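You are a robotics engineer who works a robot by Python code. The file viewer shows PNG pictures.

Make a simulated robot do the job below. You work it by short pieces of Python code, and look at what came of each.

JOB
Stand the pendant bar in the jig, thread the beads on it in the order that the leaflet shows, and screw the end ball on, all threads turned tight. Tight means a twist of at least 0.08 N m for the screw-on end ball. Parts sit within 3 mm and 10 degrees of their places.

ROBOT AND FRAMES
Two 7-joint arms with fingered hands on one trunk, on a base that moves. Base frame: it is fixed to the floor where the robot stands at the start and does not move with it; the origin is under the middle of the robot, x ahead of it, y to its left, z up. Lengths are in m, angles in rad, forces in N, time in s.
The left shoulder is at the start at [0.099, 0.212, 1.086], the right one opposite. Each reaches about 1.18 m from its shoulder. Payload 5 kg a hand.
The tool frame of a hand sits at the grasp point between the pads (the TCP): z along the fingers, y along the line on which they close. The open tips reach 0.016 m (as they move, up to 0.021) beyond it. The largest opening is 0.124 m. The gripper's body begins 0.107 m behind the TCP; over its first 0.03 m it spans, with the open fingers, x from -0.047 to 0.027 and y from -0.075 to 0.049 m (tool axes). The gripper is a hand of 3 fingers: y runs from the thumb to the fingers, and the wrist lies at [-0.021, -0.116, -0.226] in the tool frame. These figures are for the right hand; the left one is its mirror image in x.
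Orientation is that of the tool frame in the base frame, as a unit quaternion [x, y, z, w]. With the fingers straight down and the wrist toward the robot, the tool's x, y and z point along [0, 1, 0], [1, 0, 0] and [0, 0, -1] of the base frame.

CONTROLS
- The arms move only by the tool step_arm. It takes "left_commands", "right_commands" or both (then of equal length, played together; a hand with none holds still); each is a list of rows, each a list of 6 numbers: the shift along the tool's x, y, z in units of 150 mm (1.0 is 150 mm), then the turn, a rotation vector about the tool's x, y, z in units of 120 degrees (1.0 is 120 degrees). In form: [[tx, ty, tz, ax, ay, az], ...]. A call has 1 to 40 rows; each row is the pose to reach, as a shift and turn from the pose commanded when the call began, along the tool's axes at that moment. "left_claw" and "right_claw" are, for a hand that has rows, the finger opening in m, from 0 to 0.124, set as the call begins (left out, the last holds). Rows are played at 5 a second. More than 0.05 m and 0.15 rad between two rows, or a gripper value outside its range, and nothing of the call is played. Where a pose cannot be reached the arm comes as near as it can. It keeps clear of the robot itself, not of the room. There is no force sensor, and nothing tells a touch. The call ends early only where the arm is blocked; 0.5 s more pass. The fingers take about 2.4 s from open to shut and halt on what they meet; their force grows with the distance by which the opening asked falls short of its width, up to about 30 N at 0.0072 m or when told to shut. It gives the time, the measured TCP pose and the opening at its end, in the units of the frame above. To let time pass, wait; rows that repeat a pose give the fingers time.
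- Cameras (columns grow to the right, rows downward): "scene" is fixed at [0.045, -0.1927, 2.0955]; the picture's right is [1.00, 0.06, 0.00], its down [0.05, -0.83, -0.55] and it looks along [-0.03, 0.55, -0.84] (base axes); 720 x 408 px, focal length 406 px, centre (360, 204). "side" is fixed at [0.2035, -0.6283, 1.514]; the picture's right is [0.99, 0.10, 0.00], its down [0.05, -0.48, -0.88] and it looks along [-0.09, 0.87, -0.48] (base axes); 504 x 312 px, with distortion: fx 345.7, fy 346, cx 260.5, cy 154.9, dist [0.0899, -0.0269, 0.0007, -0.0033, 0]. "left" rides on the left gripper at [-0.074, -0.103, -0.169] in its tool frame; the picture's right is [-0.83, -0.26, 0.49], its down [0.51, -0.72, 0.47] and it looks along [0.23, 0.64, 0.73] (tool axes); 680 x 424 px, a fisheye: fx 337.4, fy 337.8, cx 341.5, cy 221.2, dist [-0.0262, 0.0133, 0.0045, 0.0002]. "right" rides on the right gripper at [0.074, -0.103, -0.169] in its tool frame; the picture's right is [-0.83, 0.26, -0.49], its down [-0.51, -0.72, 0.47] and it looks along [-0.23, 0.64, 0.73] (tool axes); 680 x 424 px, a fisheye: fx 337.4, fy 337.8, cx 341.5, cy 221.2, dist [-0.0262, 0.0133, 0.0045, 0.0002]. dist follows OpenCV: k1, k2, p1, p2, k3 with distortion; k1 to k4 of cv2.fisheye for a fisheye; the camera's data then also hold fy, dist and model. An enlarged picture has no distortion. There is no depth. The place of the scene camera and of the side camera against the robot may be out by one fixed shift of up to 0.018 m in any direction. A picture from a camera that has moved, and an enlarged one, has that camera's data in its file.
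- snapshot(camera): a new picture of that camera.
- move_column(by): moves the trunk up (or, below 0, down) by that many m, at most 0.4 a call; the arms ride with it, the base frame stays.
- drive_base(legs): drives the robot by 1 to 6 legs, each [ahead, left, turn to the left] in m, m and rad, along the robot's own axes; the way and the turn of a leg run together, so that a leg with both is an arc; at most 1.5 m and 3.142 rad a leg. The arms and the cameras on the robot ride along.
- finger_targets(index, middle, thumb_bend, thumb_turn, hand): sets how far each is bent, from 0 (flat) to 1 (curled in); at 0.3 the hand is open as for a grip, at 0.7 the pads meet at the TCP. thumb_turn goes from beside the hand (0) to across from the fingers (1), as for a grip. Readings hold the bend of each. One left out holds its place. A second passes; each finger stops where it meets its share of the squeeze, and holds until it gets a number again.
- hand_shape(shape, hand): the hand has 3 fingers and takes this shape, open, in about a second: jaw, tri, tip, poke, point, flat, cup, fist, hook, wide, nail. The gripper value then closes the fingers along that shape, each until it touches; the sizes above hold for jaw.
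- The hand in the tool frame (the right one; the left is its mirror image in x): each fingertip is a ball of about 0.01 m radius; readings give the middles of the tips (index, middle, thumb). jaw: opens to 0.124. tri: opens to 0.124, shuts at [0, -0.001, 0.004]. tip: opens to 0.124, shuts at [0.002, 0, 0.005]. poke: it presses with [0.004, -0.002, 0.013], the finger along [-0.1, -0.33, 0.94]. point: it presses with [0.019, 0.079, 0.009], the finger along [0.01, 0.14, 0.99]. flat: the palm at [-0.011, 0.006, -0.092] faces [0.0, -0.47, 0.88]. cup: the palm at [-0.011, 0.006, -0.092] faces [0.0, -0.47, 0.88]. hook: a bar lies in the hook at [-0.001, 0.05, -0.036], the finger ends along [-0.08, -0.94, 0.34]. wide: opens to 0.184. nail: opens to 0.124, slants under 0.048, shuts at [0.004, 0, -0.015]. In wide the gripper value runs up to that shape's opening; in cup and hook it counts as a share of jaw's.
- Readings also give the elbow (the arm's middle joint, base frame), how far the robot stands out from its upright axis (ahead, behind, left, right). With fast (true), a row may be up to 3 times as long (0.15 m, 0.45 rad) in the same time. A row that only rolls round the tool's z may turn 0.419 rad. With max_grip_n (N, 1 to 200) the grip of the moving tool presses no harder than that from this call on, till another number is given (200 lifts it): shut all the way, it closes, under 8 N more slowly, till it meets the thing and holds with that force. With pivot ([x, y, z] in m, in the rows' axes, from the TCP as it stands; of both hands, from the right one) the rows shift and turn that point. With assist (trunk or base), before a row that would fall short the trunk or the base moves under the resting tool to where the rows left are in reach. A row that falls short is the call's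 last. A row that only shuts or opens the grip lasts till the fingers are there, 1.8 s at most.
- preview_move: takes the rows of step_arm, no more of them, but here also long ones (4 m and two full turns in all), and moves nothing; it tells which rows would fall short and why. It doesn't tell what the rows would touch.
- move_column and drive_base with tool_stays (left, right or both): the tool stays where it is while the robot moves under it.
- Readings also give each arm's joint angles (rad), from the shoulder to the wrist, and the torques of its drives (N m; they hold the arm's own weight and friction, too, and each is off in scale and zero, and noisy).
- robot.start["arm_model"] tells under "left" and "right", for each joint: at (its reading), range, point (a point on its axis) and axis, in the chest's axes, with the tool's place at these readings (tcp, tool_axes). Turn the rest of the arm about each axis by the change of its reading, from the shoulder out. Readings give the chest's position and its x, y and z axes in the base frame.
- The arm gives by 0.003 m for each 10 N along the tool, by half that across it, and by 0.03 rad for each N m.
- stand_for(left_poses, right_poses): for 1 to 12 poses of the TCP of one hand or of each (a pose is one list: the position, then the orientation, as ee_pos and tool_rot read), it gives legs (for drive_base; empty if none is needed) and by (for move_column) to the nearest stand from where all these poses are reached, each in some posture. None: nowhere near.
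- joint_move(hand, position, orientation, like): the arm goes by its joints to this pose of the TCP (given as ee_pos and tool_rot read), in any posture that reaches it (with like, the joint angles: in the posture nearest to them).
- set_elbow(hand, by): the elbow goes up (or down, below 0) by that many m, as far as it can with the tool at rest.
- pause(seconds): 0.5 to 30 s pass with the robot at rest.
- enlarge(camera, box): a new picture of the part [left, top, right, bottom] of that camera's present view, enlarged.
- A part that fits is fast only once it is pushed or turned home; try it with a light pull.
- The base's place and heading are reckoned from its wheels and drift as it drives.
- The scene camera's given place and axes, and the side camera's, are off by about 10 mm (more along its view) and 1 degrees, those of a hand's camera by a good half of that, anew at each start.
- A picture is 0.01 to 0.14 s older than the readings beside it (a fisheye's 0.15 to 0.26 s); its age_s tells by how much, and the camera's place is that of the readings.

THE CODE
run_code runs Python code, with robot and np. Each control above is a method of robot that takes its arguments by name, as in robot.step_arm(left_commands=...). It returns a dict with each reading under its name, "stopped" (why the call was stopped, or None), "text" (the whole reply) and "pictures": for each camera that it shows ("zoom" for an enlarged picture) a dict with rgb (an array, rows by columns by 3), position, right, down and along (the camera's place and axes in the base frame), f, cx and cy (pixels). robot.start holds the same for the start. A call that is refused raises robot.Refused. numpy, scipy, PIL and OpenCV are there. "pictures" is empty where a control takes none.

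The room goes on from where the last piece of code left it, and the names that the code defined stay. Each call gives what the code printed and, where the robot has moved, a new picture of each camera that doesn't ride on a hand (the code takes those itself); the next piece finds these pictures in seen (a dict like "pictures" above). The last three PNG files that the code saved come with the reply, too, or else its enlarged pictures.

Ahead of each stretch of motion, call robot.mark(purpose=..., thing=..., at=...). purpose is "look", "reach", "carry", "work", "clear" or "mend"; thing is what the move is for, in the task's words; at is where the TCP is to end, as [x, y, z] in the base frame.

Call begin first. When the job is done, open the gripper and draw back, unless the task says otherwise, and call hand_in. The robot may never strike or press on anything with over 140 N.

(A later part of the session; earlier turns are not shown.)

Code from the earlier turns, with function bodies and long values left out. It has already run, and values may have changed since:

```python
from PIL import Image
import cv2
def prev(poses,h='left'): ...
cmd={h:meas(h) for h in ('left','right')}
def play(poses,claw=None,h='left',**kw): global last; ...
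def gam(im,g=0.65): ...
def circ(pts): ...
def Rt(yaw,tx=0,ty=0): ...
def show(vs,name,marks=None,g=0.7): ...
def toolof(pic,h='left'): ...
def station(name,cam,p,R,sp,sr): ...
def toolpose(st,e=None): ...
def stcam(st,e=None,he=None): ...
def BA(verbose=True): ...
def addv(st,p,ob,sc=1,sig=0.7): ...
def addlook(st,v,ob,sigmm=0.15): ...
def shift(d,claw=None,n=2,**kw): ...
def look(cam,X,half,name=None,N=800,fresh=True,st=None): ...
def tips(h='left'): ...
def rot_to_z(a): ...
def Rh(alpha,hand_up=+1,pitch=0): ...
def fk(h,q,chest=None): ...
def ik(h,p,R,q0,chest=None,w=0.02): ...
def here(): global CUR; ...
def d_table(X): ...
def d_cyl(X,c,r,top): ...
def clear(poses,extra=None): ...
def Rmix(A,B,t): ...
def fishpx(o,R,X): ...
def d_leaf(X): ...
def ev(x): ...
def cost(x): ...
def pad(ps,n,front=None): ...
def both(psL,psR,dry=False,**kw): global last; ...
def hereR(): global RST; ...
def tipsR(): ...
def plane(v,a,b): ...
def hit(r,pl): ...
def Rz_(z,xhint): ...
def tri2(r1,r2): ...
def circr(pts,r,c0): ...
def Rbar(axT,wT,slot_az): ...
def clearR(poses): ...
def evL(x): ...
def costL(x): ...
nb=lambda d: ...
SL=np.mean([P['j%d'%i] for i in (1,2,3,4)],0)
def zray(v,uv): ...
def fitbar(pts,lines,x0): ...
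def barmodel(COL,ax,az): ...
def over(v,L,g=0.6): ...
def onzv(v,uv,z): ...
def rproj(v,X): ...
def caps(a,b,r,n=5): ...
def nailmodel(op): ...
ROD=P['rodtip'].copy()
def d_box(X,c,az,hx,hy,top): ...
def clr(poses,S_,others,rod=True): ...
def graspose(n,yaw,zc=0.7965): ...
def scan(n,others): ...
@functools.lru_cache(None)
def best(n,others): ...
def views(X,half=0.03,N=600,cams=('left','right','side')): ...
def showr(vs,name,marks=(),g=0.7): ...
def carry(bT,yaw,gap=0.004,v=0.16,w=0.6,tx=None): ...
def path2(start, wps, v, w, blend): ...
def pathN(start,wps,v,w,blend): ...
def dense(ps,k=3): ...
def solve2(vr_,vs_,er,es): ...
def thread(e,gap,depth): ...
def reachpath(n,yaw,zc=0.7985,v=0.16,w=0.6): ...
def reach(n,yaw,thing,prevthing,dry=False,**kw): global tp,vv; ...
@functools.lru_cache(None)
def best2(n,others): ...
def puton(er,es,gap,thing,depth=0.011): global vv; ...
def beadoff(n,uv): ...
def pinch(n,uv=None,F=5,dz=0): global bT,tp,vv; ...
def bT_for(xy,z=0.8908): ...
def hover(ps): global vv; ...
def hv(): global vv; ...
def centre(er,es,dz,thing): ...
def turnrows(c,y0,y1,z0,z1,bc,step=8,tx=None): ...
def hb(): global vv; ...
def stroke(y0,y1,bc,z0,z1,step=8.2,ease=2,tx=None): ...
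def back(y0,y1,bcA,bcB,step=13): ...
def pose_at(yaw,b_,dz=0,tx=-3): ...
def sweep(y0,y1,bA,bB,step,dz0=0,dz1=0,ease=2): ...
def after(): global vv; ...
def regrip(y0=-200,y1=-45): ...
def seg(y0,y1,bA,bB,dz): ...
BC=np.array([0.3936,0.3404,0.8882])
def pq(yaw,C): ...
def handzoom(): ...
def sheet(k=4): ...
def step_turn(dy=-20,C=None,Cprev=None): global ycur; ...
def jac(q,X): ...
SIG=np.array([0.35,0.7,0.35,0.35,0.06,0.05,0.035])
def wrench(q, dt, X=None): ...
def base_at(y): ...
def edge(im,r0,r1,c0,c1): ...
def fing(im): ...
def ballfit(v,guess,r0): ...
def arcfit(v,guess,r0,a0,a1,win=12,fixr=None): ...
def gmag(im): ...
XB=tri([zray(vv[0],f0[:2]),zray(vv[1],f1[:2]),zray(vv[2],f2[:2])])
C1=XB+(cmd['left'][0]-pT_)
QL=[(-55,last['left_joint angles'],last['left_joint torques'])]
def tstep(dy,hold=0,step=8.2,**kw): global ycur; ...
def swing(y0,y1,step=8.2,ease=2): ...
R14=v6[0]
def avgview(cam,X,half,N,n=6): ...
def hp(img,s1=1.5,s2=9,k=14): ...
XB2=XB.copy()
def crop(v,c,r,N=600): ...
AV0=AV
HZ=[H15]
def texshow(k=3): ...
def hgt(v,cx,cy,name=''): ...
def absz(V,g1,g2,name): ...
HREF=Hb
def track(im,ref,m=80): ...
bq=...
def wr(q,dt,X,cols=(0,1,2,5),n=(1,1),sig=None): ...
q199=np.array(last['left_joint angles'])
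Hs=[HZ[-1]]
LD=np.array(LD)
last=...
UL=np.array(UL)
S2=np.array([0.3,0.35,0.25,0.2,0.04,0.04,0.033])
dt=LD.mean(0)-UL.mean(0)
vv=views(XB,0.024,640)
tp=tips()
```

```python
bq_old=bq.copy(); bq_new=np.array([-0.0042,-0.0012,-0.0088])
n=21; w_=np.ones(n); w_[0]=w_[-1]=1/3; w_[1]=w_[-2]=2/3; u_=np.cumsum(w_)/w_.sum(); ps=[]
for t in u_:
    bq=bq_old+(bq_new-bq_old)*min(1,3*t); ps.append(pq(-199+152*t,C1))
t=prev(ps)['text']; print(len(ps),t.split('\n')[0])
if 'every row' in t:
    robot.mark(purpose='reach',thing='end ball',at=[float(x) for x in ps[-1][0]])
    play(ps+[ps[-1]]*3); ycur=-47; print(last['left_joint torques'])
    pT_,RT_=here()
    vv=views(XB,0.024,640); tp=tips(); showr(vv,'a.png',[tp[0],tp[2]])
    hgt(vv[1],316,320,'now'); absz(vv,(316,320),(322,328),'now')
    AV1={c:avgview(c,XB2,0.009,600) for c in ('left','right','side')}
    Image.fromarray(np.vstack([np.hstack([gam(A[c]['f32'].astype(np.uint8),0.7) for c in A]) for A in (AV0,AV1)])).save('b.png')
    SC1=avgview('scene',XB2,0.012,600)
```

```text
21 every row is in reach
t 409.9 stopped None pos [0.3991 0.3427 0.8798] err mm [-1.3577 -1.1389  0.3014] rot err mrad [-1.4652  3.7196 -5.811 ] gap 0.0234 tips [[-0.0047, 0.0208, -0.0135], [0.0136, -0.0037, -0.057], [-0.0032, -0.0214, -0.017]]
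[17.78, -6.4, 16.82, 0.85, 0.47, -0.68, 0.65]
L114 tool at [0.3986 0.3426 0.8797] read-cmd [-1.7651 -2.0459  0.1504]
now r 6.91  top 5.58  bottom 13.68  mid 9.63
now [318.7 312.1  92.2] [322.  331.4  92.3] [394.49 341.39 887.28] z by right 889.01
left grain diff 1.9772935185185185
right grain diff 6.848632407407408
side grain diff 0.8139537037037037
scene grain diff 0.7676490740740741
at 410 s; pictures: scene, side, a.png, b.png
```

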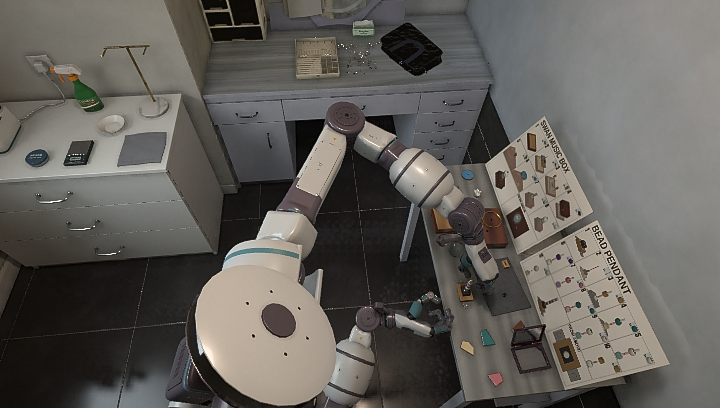

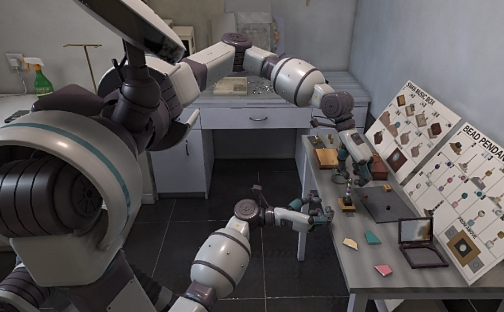

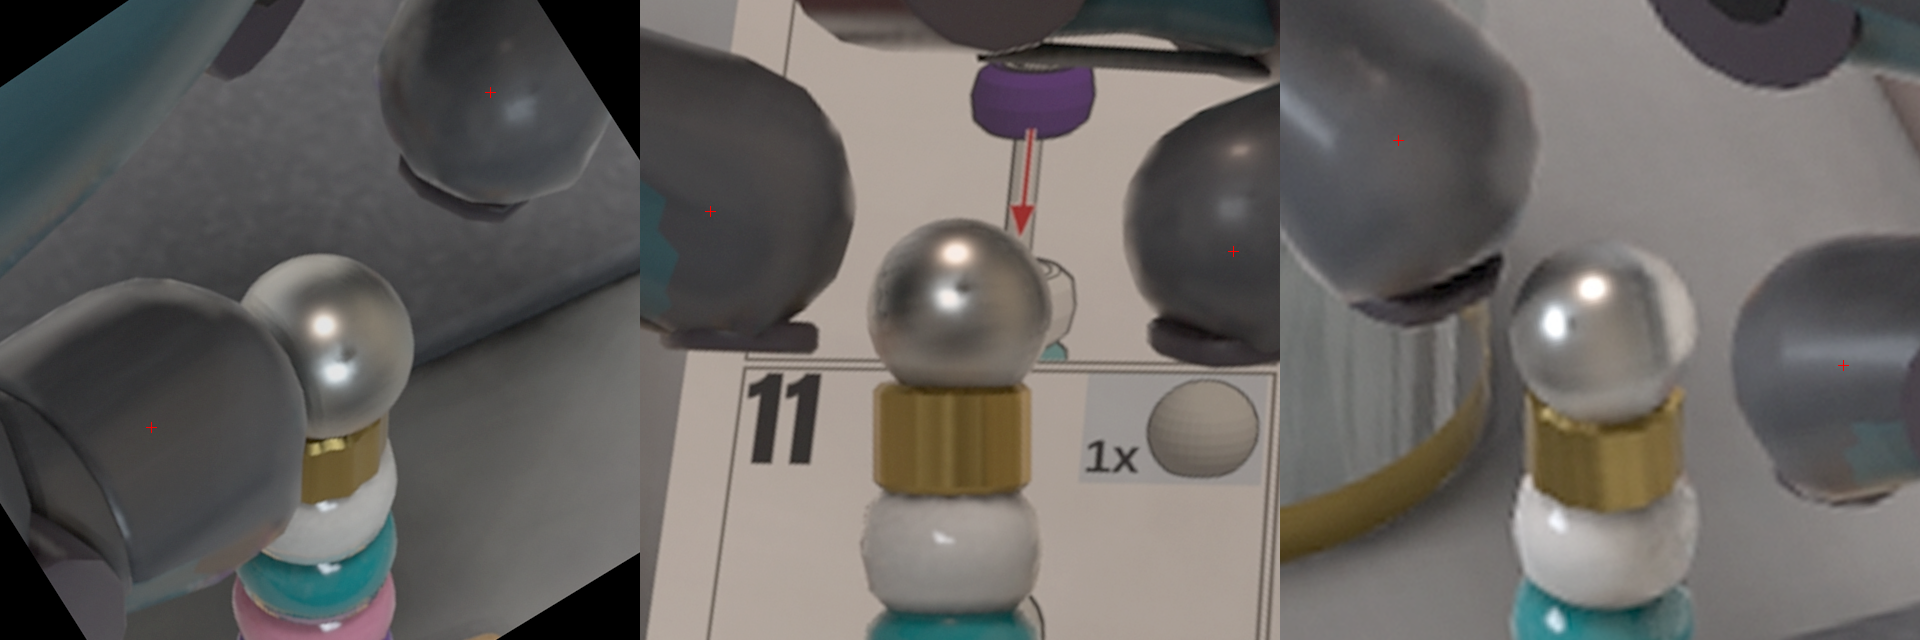

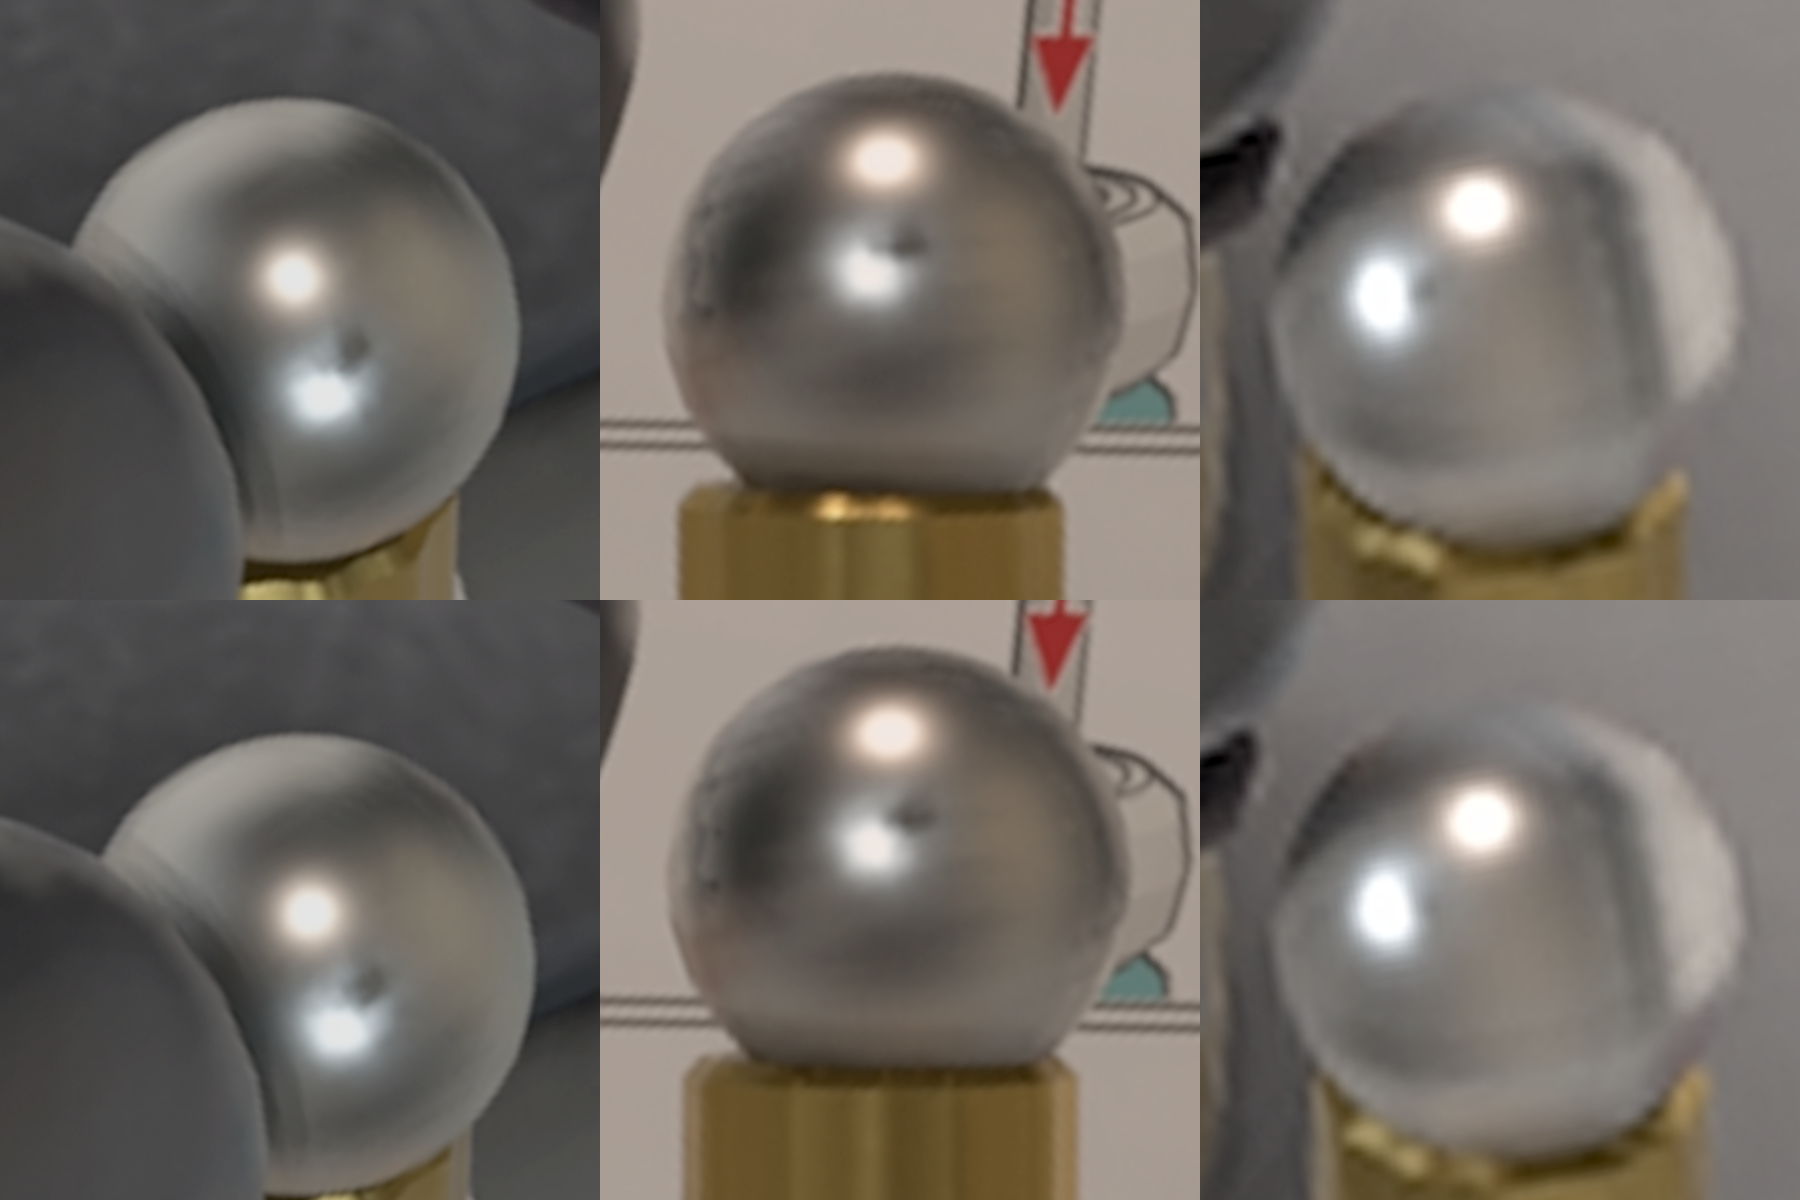

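```python
bq=np.array([-0.0044,-0.0012,-0.0085]); pE=pq(ycur,C1)
robot.mark(purpose='work',thing='end ball',at=[float(x) for x in pE[0]])
play([pE]*6,claw=0.0,max_grip_n=6); print(last['left_joint torques'])
H6=handzoom()
play([pE]*8,claw=0.0,max_grip_n=26); print(last['left_joint torques'])
here(); H26=handzoom(); print(track(H26,HREF),track(H26,H6))
v6=views(XB+[0,0,0.002],0.016,900,('right',)); showr([R14,v6[0]],'b.png',[],g=0.55)
Image.fromarray(np.hstack([cv2.resize(gam(h,0.55),(640,640)) for h in (HREF,H6,H26)])).save('a.png')
```

```text
t 411.8 stopped None pos [0.3985 0.3427 0.8803] err mm [-2.104  -1.2753  0.5014] rot err mrad [-1.4652  3.7196 -5.811 ] gap 0.0044 tips [[-0.006, 0.0109, -0.014], [0.012, -0.0042, -0.0671], [-0.0025, -0.0162, -0.0156]]
[16.52, -6.76, 15.05, 0.19, 0.51, -0.51, 0.5]
t 413.7 stopped None pos [0.3982 0.3427 0.8803] err mm [-2.404  -1.2753  0.5014] rot err mrad [-4.0576  4.8468 -5.811 ] gap 0.0028 tips [[-0.0059, 0.01, -0.0147], [0.0123, -0.0027, -0.0689], [-0.0025, -0.0159, -0.0157]]
[16.92, -7.3, 15.22, -0.52, 0.54, -0.54, 0.46]
L115 tool at [0.3983 0.343  0.8803] read-cmd [-2.5194 -1.4493  0.7507]
{'index': (-27.9, 26.3), 'thumb': (-1.8, 7.4), 'ball': (28.0, -74.8)} {'index': (0.7, 7.2), 'thumb': (-12.1, 4.0), 'ball': (-3.8, 6.8)}
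at 414 s; pictures: scene, side, b.png, a.png
```

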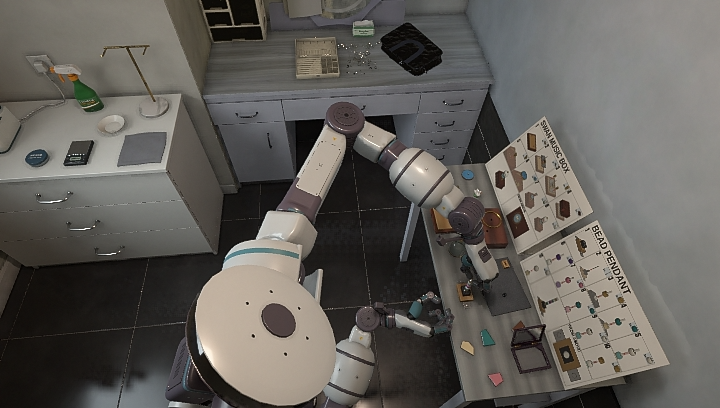

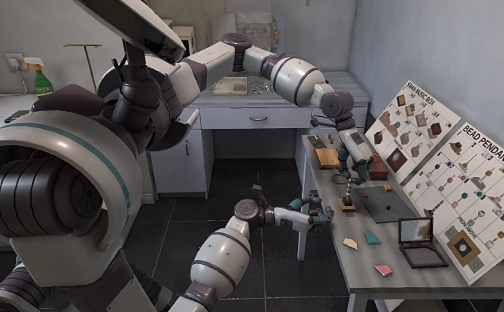

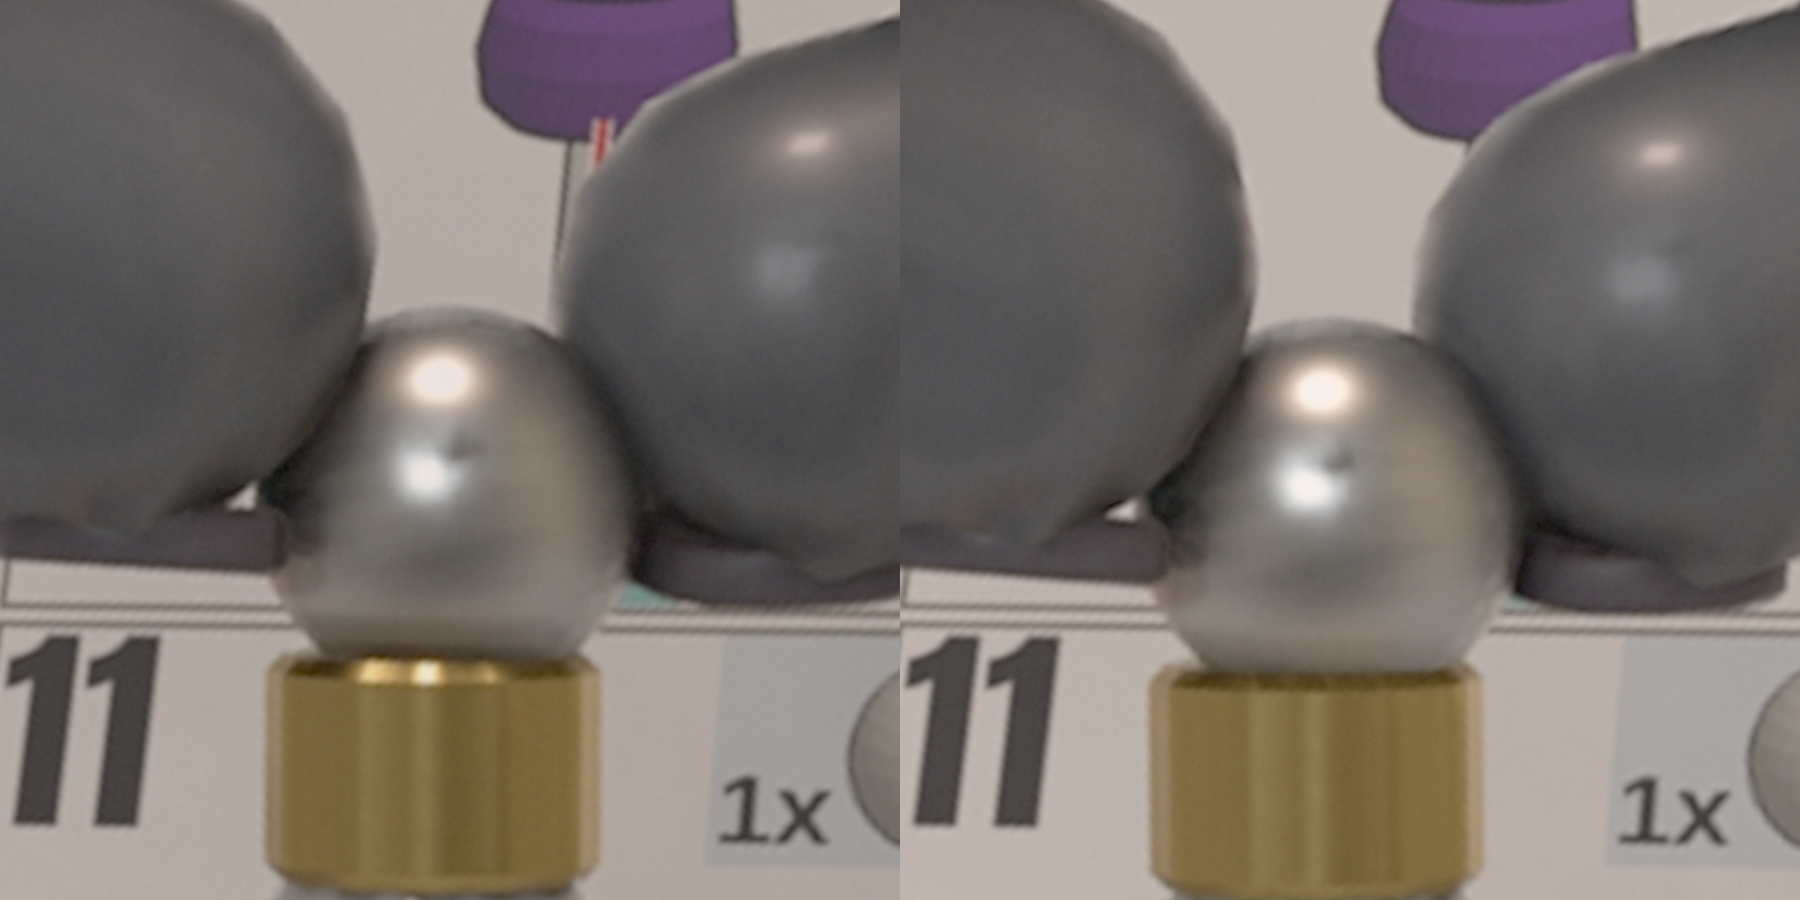

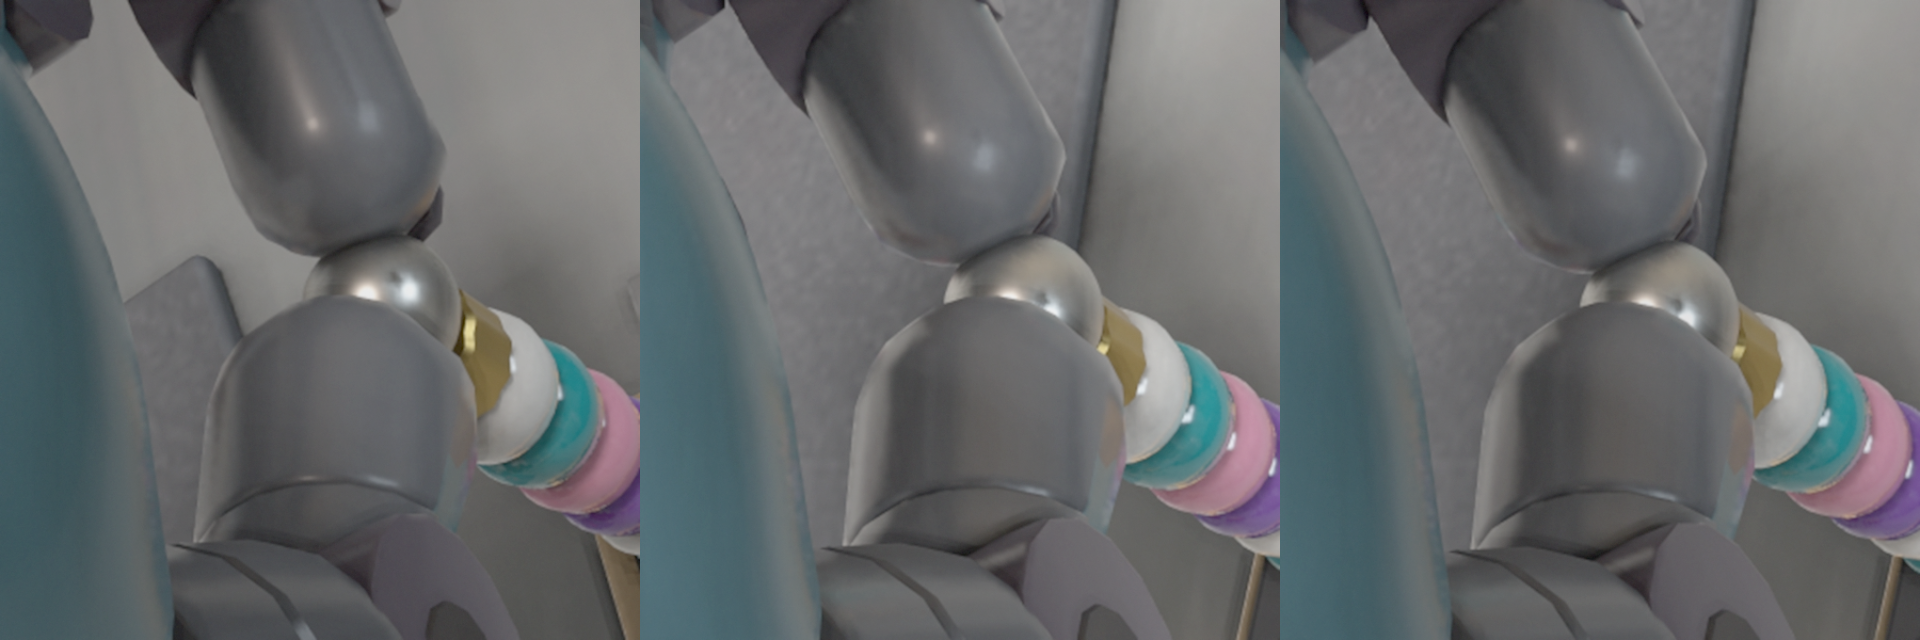

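```python
HREF0=HREF; HREF=H26
REG={'index':(150,40,460,230),'thumb':(180,430,470,660)}
HZ=[H26]; TB=views(SL+[0,0,0.002],0.012,400,('side',)); RV=views(BC+[0,0,-0.004],0.018,400,('right',)); QL0=QL; QL=[(ycur,last['left_joint angles'],last['left_joint torques'])]
robot.mark(purpose='work',thing='end ball',at=[float(x) for x in pq(-95,C1)[0]])
for k in range(3):
    tstep(-16,hold=2)
    tr=track(HZ[-1],HREF)
    if tr['thumb'][0]-tr['index'][0]>52 or last['left_finger_gap']<0.001: break
sheet(4)
```

```text
t 414.7 stopped None pos [0.3994 0.3423 0.8808] err mm [-1.6328 -0.4805  1.0014] rot err mrad [ 0.4671 -1.9456 -0.6937] gap 0.0024 tips [[-0.0059, 0.01, -0.0147], [0.0123, -0.0035, -0.0703], [-0.0025, -0.0159, -0.0157]]
   (-63, [17.84, -5.61, 14.82, -0.03, 0.76, -0.1, 0.57])
   shift px {'index': (0.3, -0.5), 'thumb': (6.1, -3.1)}
t 415.9 stopped None pos [0.4    0.3391 0.8817] err mm [-1.1157 -2.4137  1.9014] rot err mrad [-4.5584  5.5911  0.3832] gap 0.0022 tips [[-0.0059, 0.01, -0.0147], [0.0123, -0.0035, -0.0703], [-0.0033, -0.0156, -0.0165]]
   (-79, [18.62, -4.72, 14.88, -0.42, 1.15, 0.22, 0.55])
   shift px {'index': (0.2, 0.2), 'thumb': (7.8, -3.8)}
t 416.8 stopped None pos [0.3986 0.3374 0.8817] err mm [-2.2463 -2.8732  1.9014] rot err mrad [-6.0812 -1.7363 -4.7606] gap 0.0022 tips [[-0.0059, 0.01, -0.0147], [0.0123, -0.0035, -0.0703], [-0.0033, -0.0156, -0.0165]]
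   (-95, [20.54, -4.4, 14.48, -0.68, 1.09, 0.44, 0.5])
   shift px {'index': (0.5, -0.2), 'thumb': (9.3, -4.1)}
at 417 s; pictures: scene, side, a.png
```

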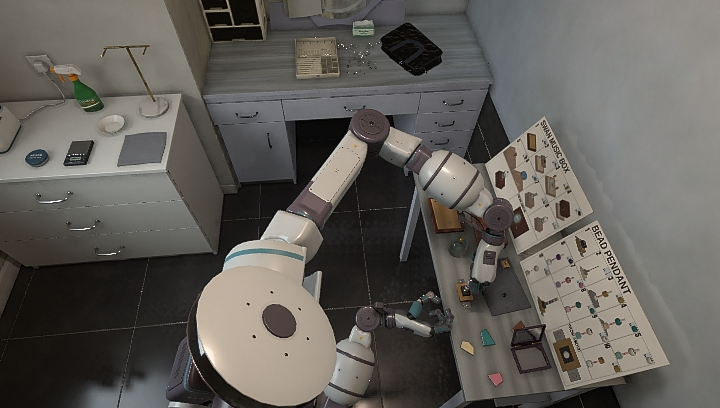

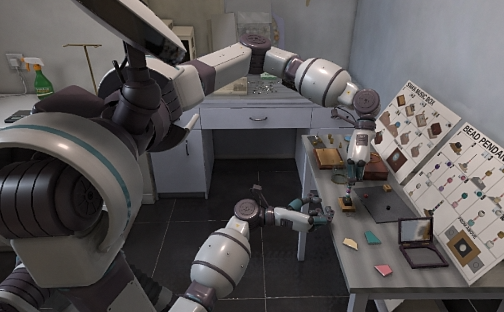

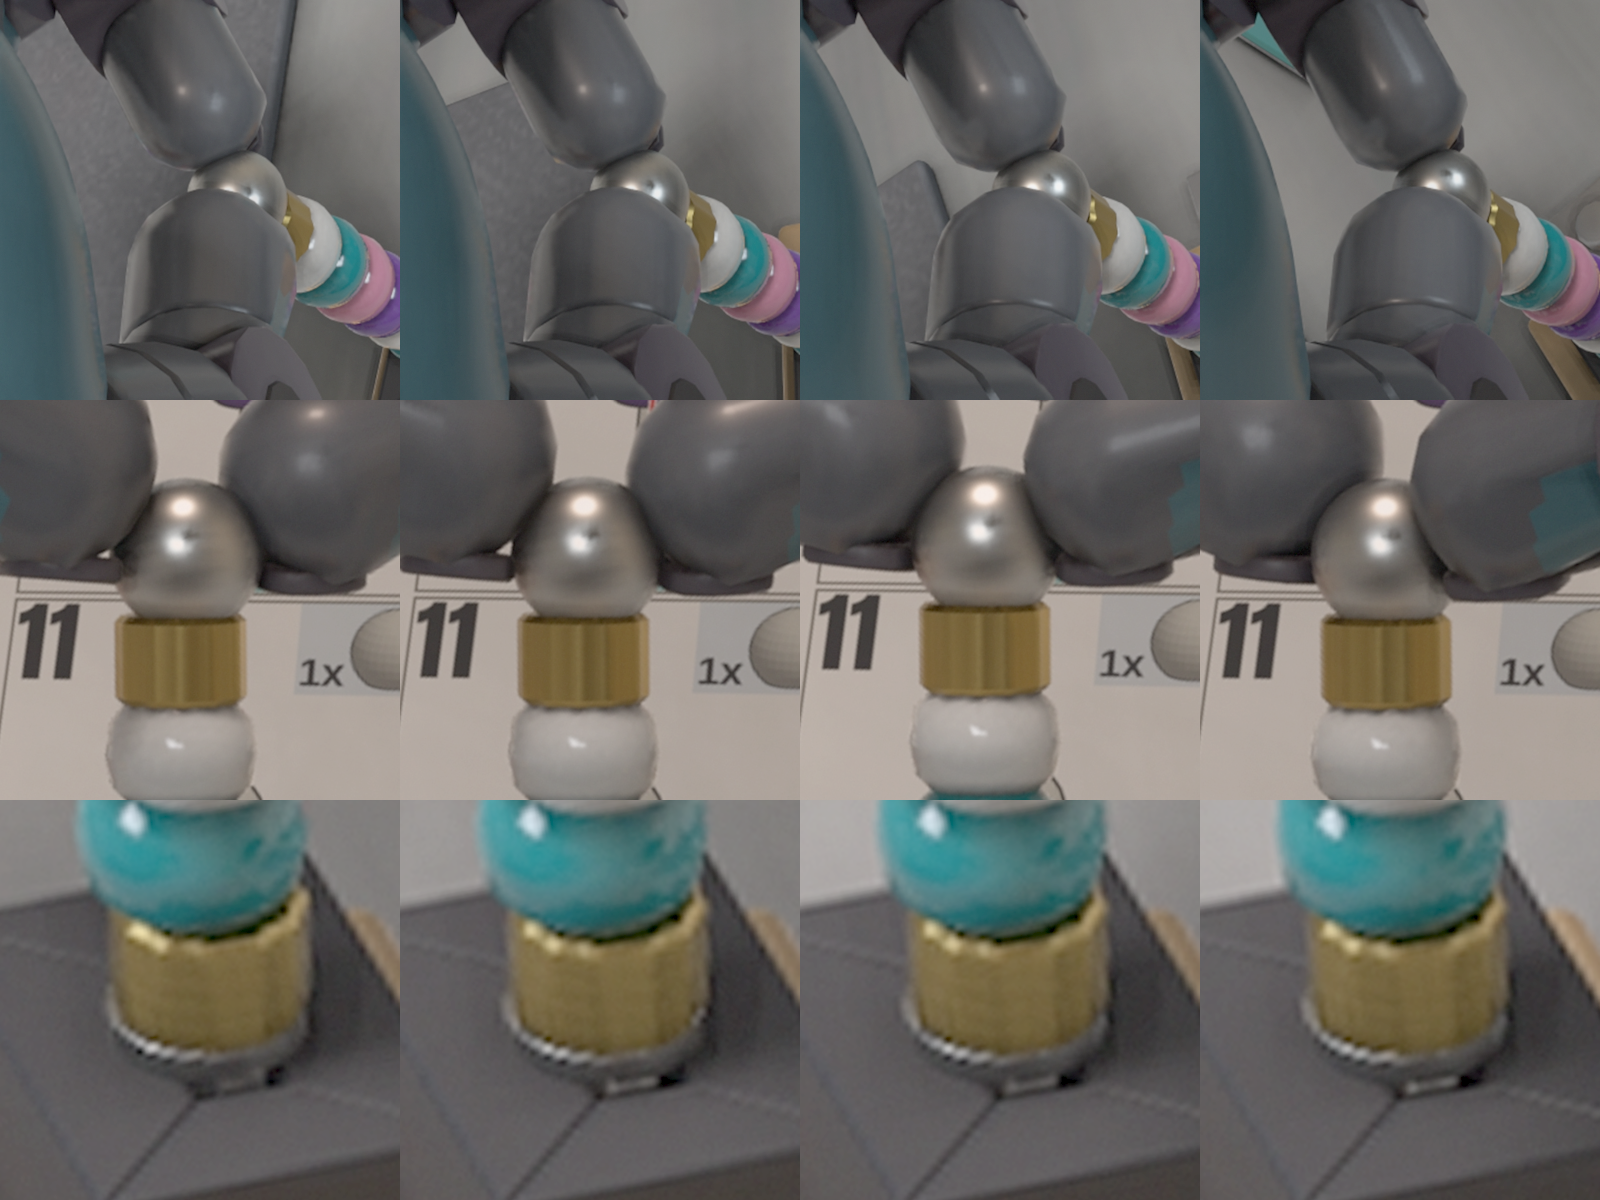

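```python
robot.mark(purpose='work',thing='end ball',at=[float(x) for x in pq(-199,C1)[0]])
for dy in (-24,-24,-24,-32):
    tstep(dy,hold=1)
    tr=track(HZ[-1],HREF)
    if tr['thumb'][0]-tr['index'][0]>30 or last['left_finger_gap']<0.001: break
sheet(4)
```

```text
t 417.9 stopped None pos [0.3965 0.3364 0.8812] err mm [-3.3342 -2.2694  1.4014] rot err mrad [-6.8069 -2.3691 -5.1443] gap 0.0018 tips [[-0.0059, 0.01, -0.0147], [0.0123, -0.0035, -0.0703], [-0.0033, -0.0156, -0.0165]]
   (-119, [23.15, -3.37, 14.15, -1.1, 1.18, 0.64, 0.57])
   shift px {'index': (0.0, -0.3), 'thumb': (9.3, -4.9)}
t 419.0 stopped None pos [0.3945 0.3363 0.8802] err mm [-3.7572 -1.3159  0.4014] rot err mrad [-3.5849  6.2571  0.4126] gap 0.0017 tips [[-0.0059, 0.01, -0.0147], [0.0123, -0.0035, -0.0703], [-0.0033, -0.0156, -0.0165]]
   (-143, [26.21, -3.37, 15.01, -1.78, 1.04, 0.93, 0.52])
   shift px {'index': (0.5, 0.7), 'thumb': (10.5, -6.1)}
t 420.2 stopped None pos [0.3932 0.3363 0.8798] err mm [-3.1881 -0.9949  0.0014] rot err mrad [0.9249 4.3755 1.2934] gap 0.0018 tips [[-0.0059, 0.01, -0.0147], [0.0123, -0.0035, -0.0703], [-0.0033, -0.0156, -0.0165]]
   (-167, [26.97, -2.19, 15.05, -1.79, 0.97, 1.16, 0.55])
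   shift px {'index': (1.3, 2.2), 'thumb': (13.9, -6.3)}
t 421.4 stopped None pos [0.3911 0.3361 0.8793] err mm [-2.9005 -1.9825 -0.4986] rot err mrad [-3.4851  4.886  -3.8011] gap 0.0017 tips [[-0.0059, 0.01, -0.0147], [0.0123, -0.0035, -0.0703], [-0.0033, -0.0156, -0.0165]]
   (-199, [28.25, -2.9, 14.44, -1.99, 0.56, 1.3, 0.5])
   shift px {'index': (0.9, 2.8), 'thumb': (13.5, -7.1)}
at 421 s; pictures: scene, side, a.png
```

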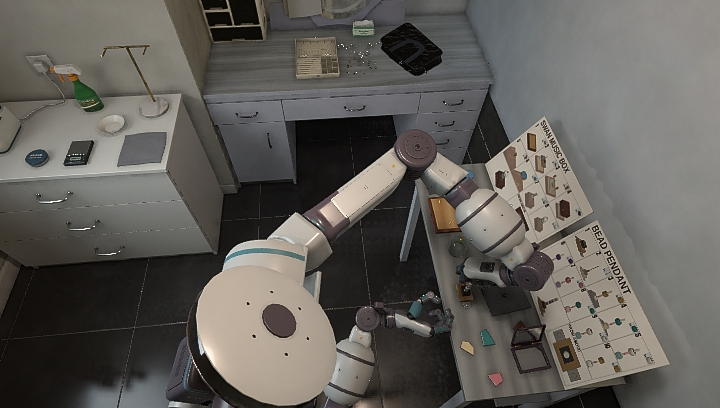

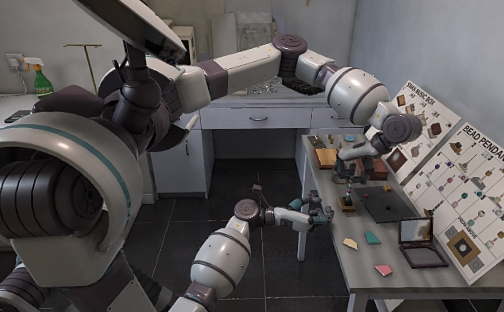

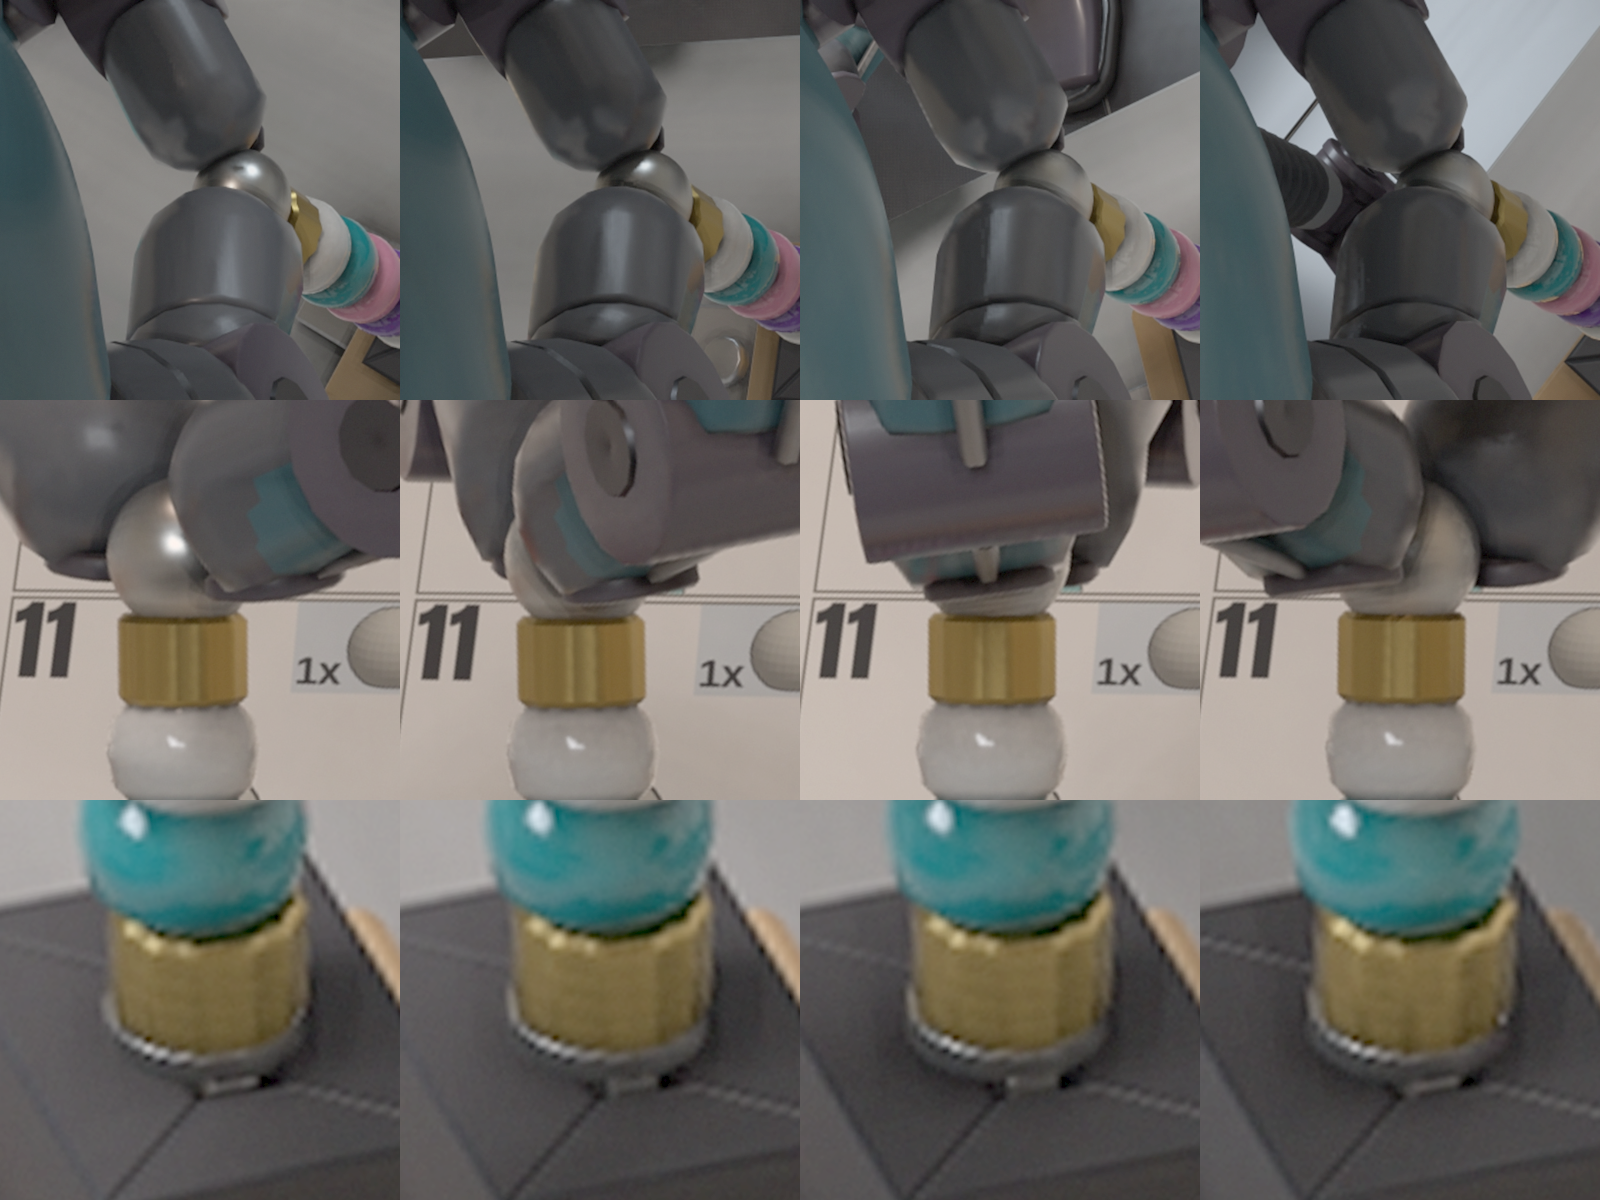

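```python
LD2=[]
for k in range(8):
    last=robot.pause(seconds=0.5); LD2.append(last['left_joint torques'])
LD2=np.array(LD2); print(LD2.mean(0).round(3),LD2.std(0,ddof=1).round(3)); print(np.array(last['left_joint angles']),q199)
dt=LD2.mean(0)-UL.mean(0); print(dt.round(3))
for X in (SL,XB): print(wr(q199,dt,X,n=(8,9),sig=S2))
print(track(handzoom(),HREF))
```

```text
[27.615 -2.311 14.705 -1.675  0.461  1.29   0.545] [0.218 0.359 0.229 0.248 0.031 0.058 0.045]
[ 2.3    0.866 -1.981  1.684 -1.196  1.876  0.456] [ 2.313  0.867 -1.991  1.693 -1.19   1.868  0.457]
[ 0.314  0.137  0.045  0.084 -0.052 -0.087 -0.013]
(array([ 0.321, -0.102,  0.028, -0.009]), array([0.073, 0.063, 0.163, 0.018]), array([-1.2, -1.4,  0.8, -1.5,  0.1,  0.3, -0.1]))
(array([ 0.408, -0.127, -0.006, -0.006]), array([0.095, 0.082, 0.16 , 0.018]), array([-1.4, -1.5,  0.7, -1.7,  0.2,  0.4, -0.1]))
{'index': (1.0, 2.9), 'thumb': (12.1, -6.9)}
at 425 s; pictures: scene, side, 1956_zoom.png
```

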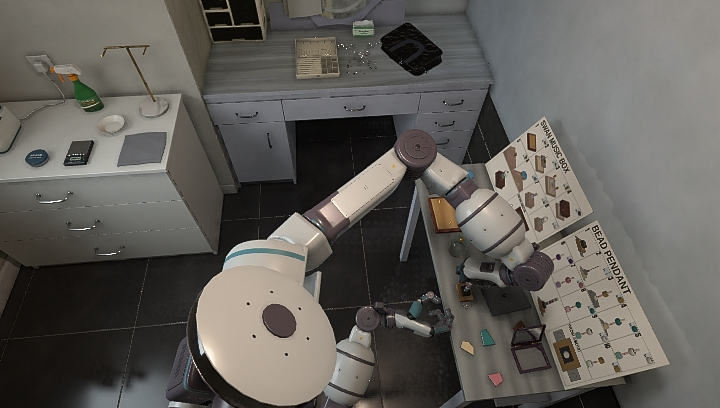

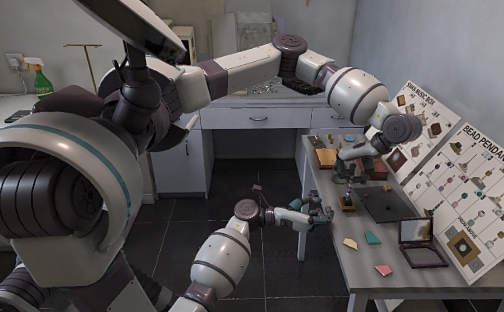

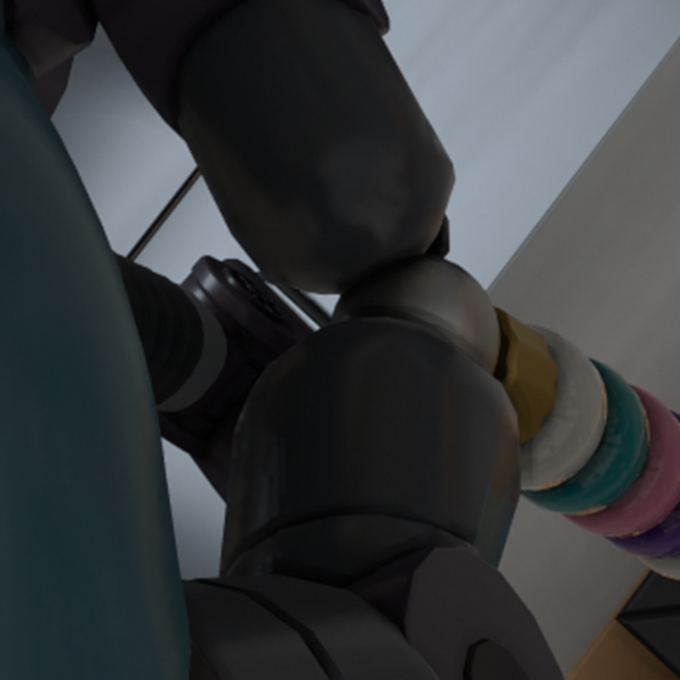

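```python
ps=swing(-199,-47)
t=prev(ps)['text']; print(len(ps),t.split('\n')[0])
if 'every row' in t:
    robot.mark(purpose='reach',thing='end ball',at=[float(x) for x in ps[-1][0]])
    play([cmd['left']],claw=0.022)
    play(ps+[ps[-1]]*4); ycur=-47; print(last['left_joint torques'])
    pT_,RT_=here()
    vv=views(XB,0.024,640); tp=tips(); showr(vv,'a.png',[tp[0],tp[2]])
    hgt(vv[1],316,318,'now'); absz(vv,(316,318),(322,332),'now')
    AV2={c:avgview(c,XB2,0.009,600) for c in ('left','right','side')}; SC2=avgview('scene',XB2,0.012,600)
    u8=lambda v:gam(v['f32'].astype(np.uint8),0.7)
    Image.fromarray(np.vstack([np.hstack([u8(S),u8(A['right']),u8(A['side'])]) for A,S in ((AV1,SC1),(AV2,SC2))])).save('b.png')
```

```text
21 every row is in reach
t 426.9 stopped None pos [0.3911 0.336  0.8795] err mm [-2.9005 -2.0825 -0.2986] rot err mrad [-0.6944  4.4165 -2.1711] gap 0.023 tips [[-0.0056, 0.021, -0.0146], [0.0117, -0.0049, -0.0578], [-0.0031, -0.0223, -0.0165]]
t 432.1 stopped None pos [0.3991 0.344  0.8798] err mm [-1.504   0.0247  0.0014] rot err mrad [ 0.3948  4.4547 -3.2205] gap 0.023 tips [[-0.0056, 0.021, -0.0146], [0.012, -0.0055, -0.0576], [-0.0031, -0.0223, -0.0165]]
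[17.0, -7.16, 16.36, -0.27, 0.68, -0.68, 0.54]
L116 tool at [0.3981 0.3435 0.88  ] read-cmd [-2.9225 -0.3724  0.0064]
now r 6.91  top 5.68  bottom 13.73  mid 9.71
now [320.8 324.1  92.2] [323.7 333.4  92.3] [394.59 341.26 887.17] z by right 888.10
left grain diff 1.0673185185185186
right grain diff 5.447586111111111
side grain diff 0.8089388888888889
scene grain diff 0.7638444444444444
at 432 s; pictures: scene, side, a.png, b.png
```

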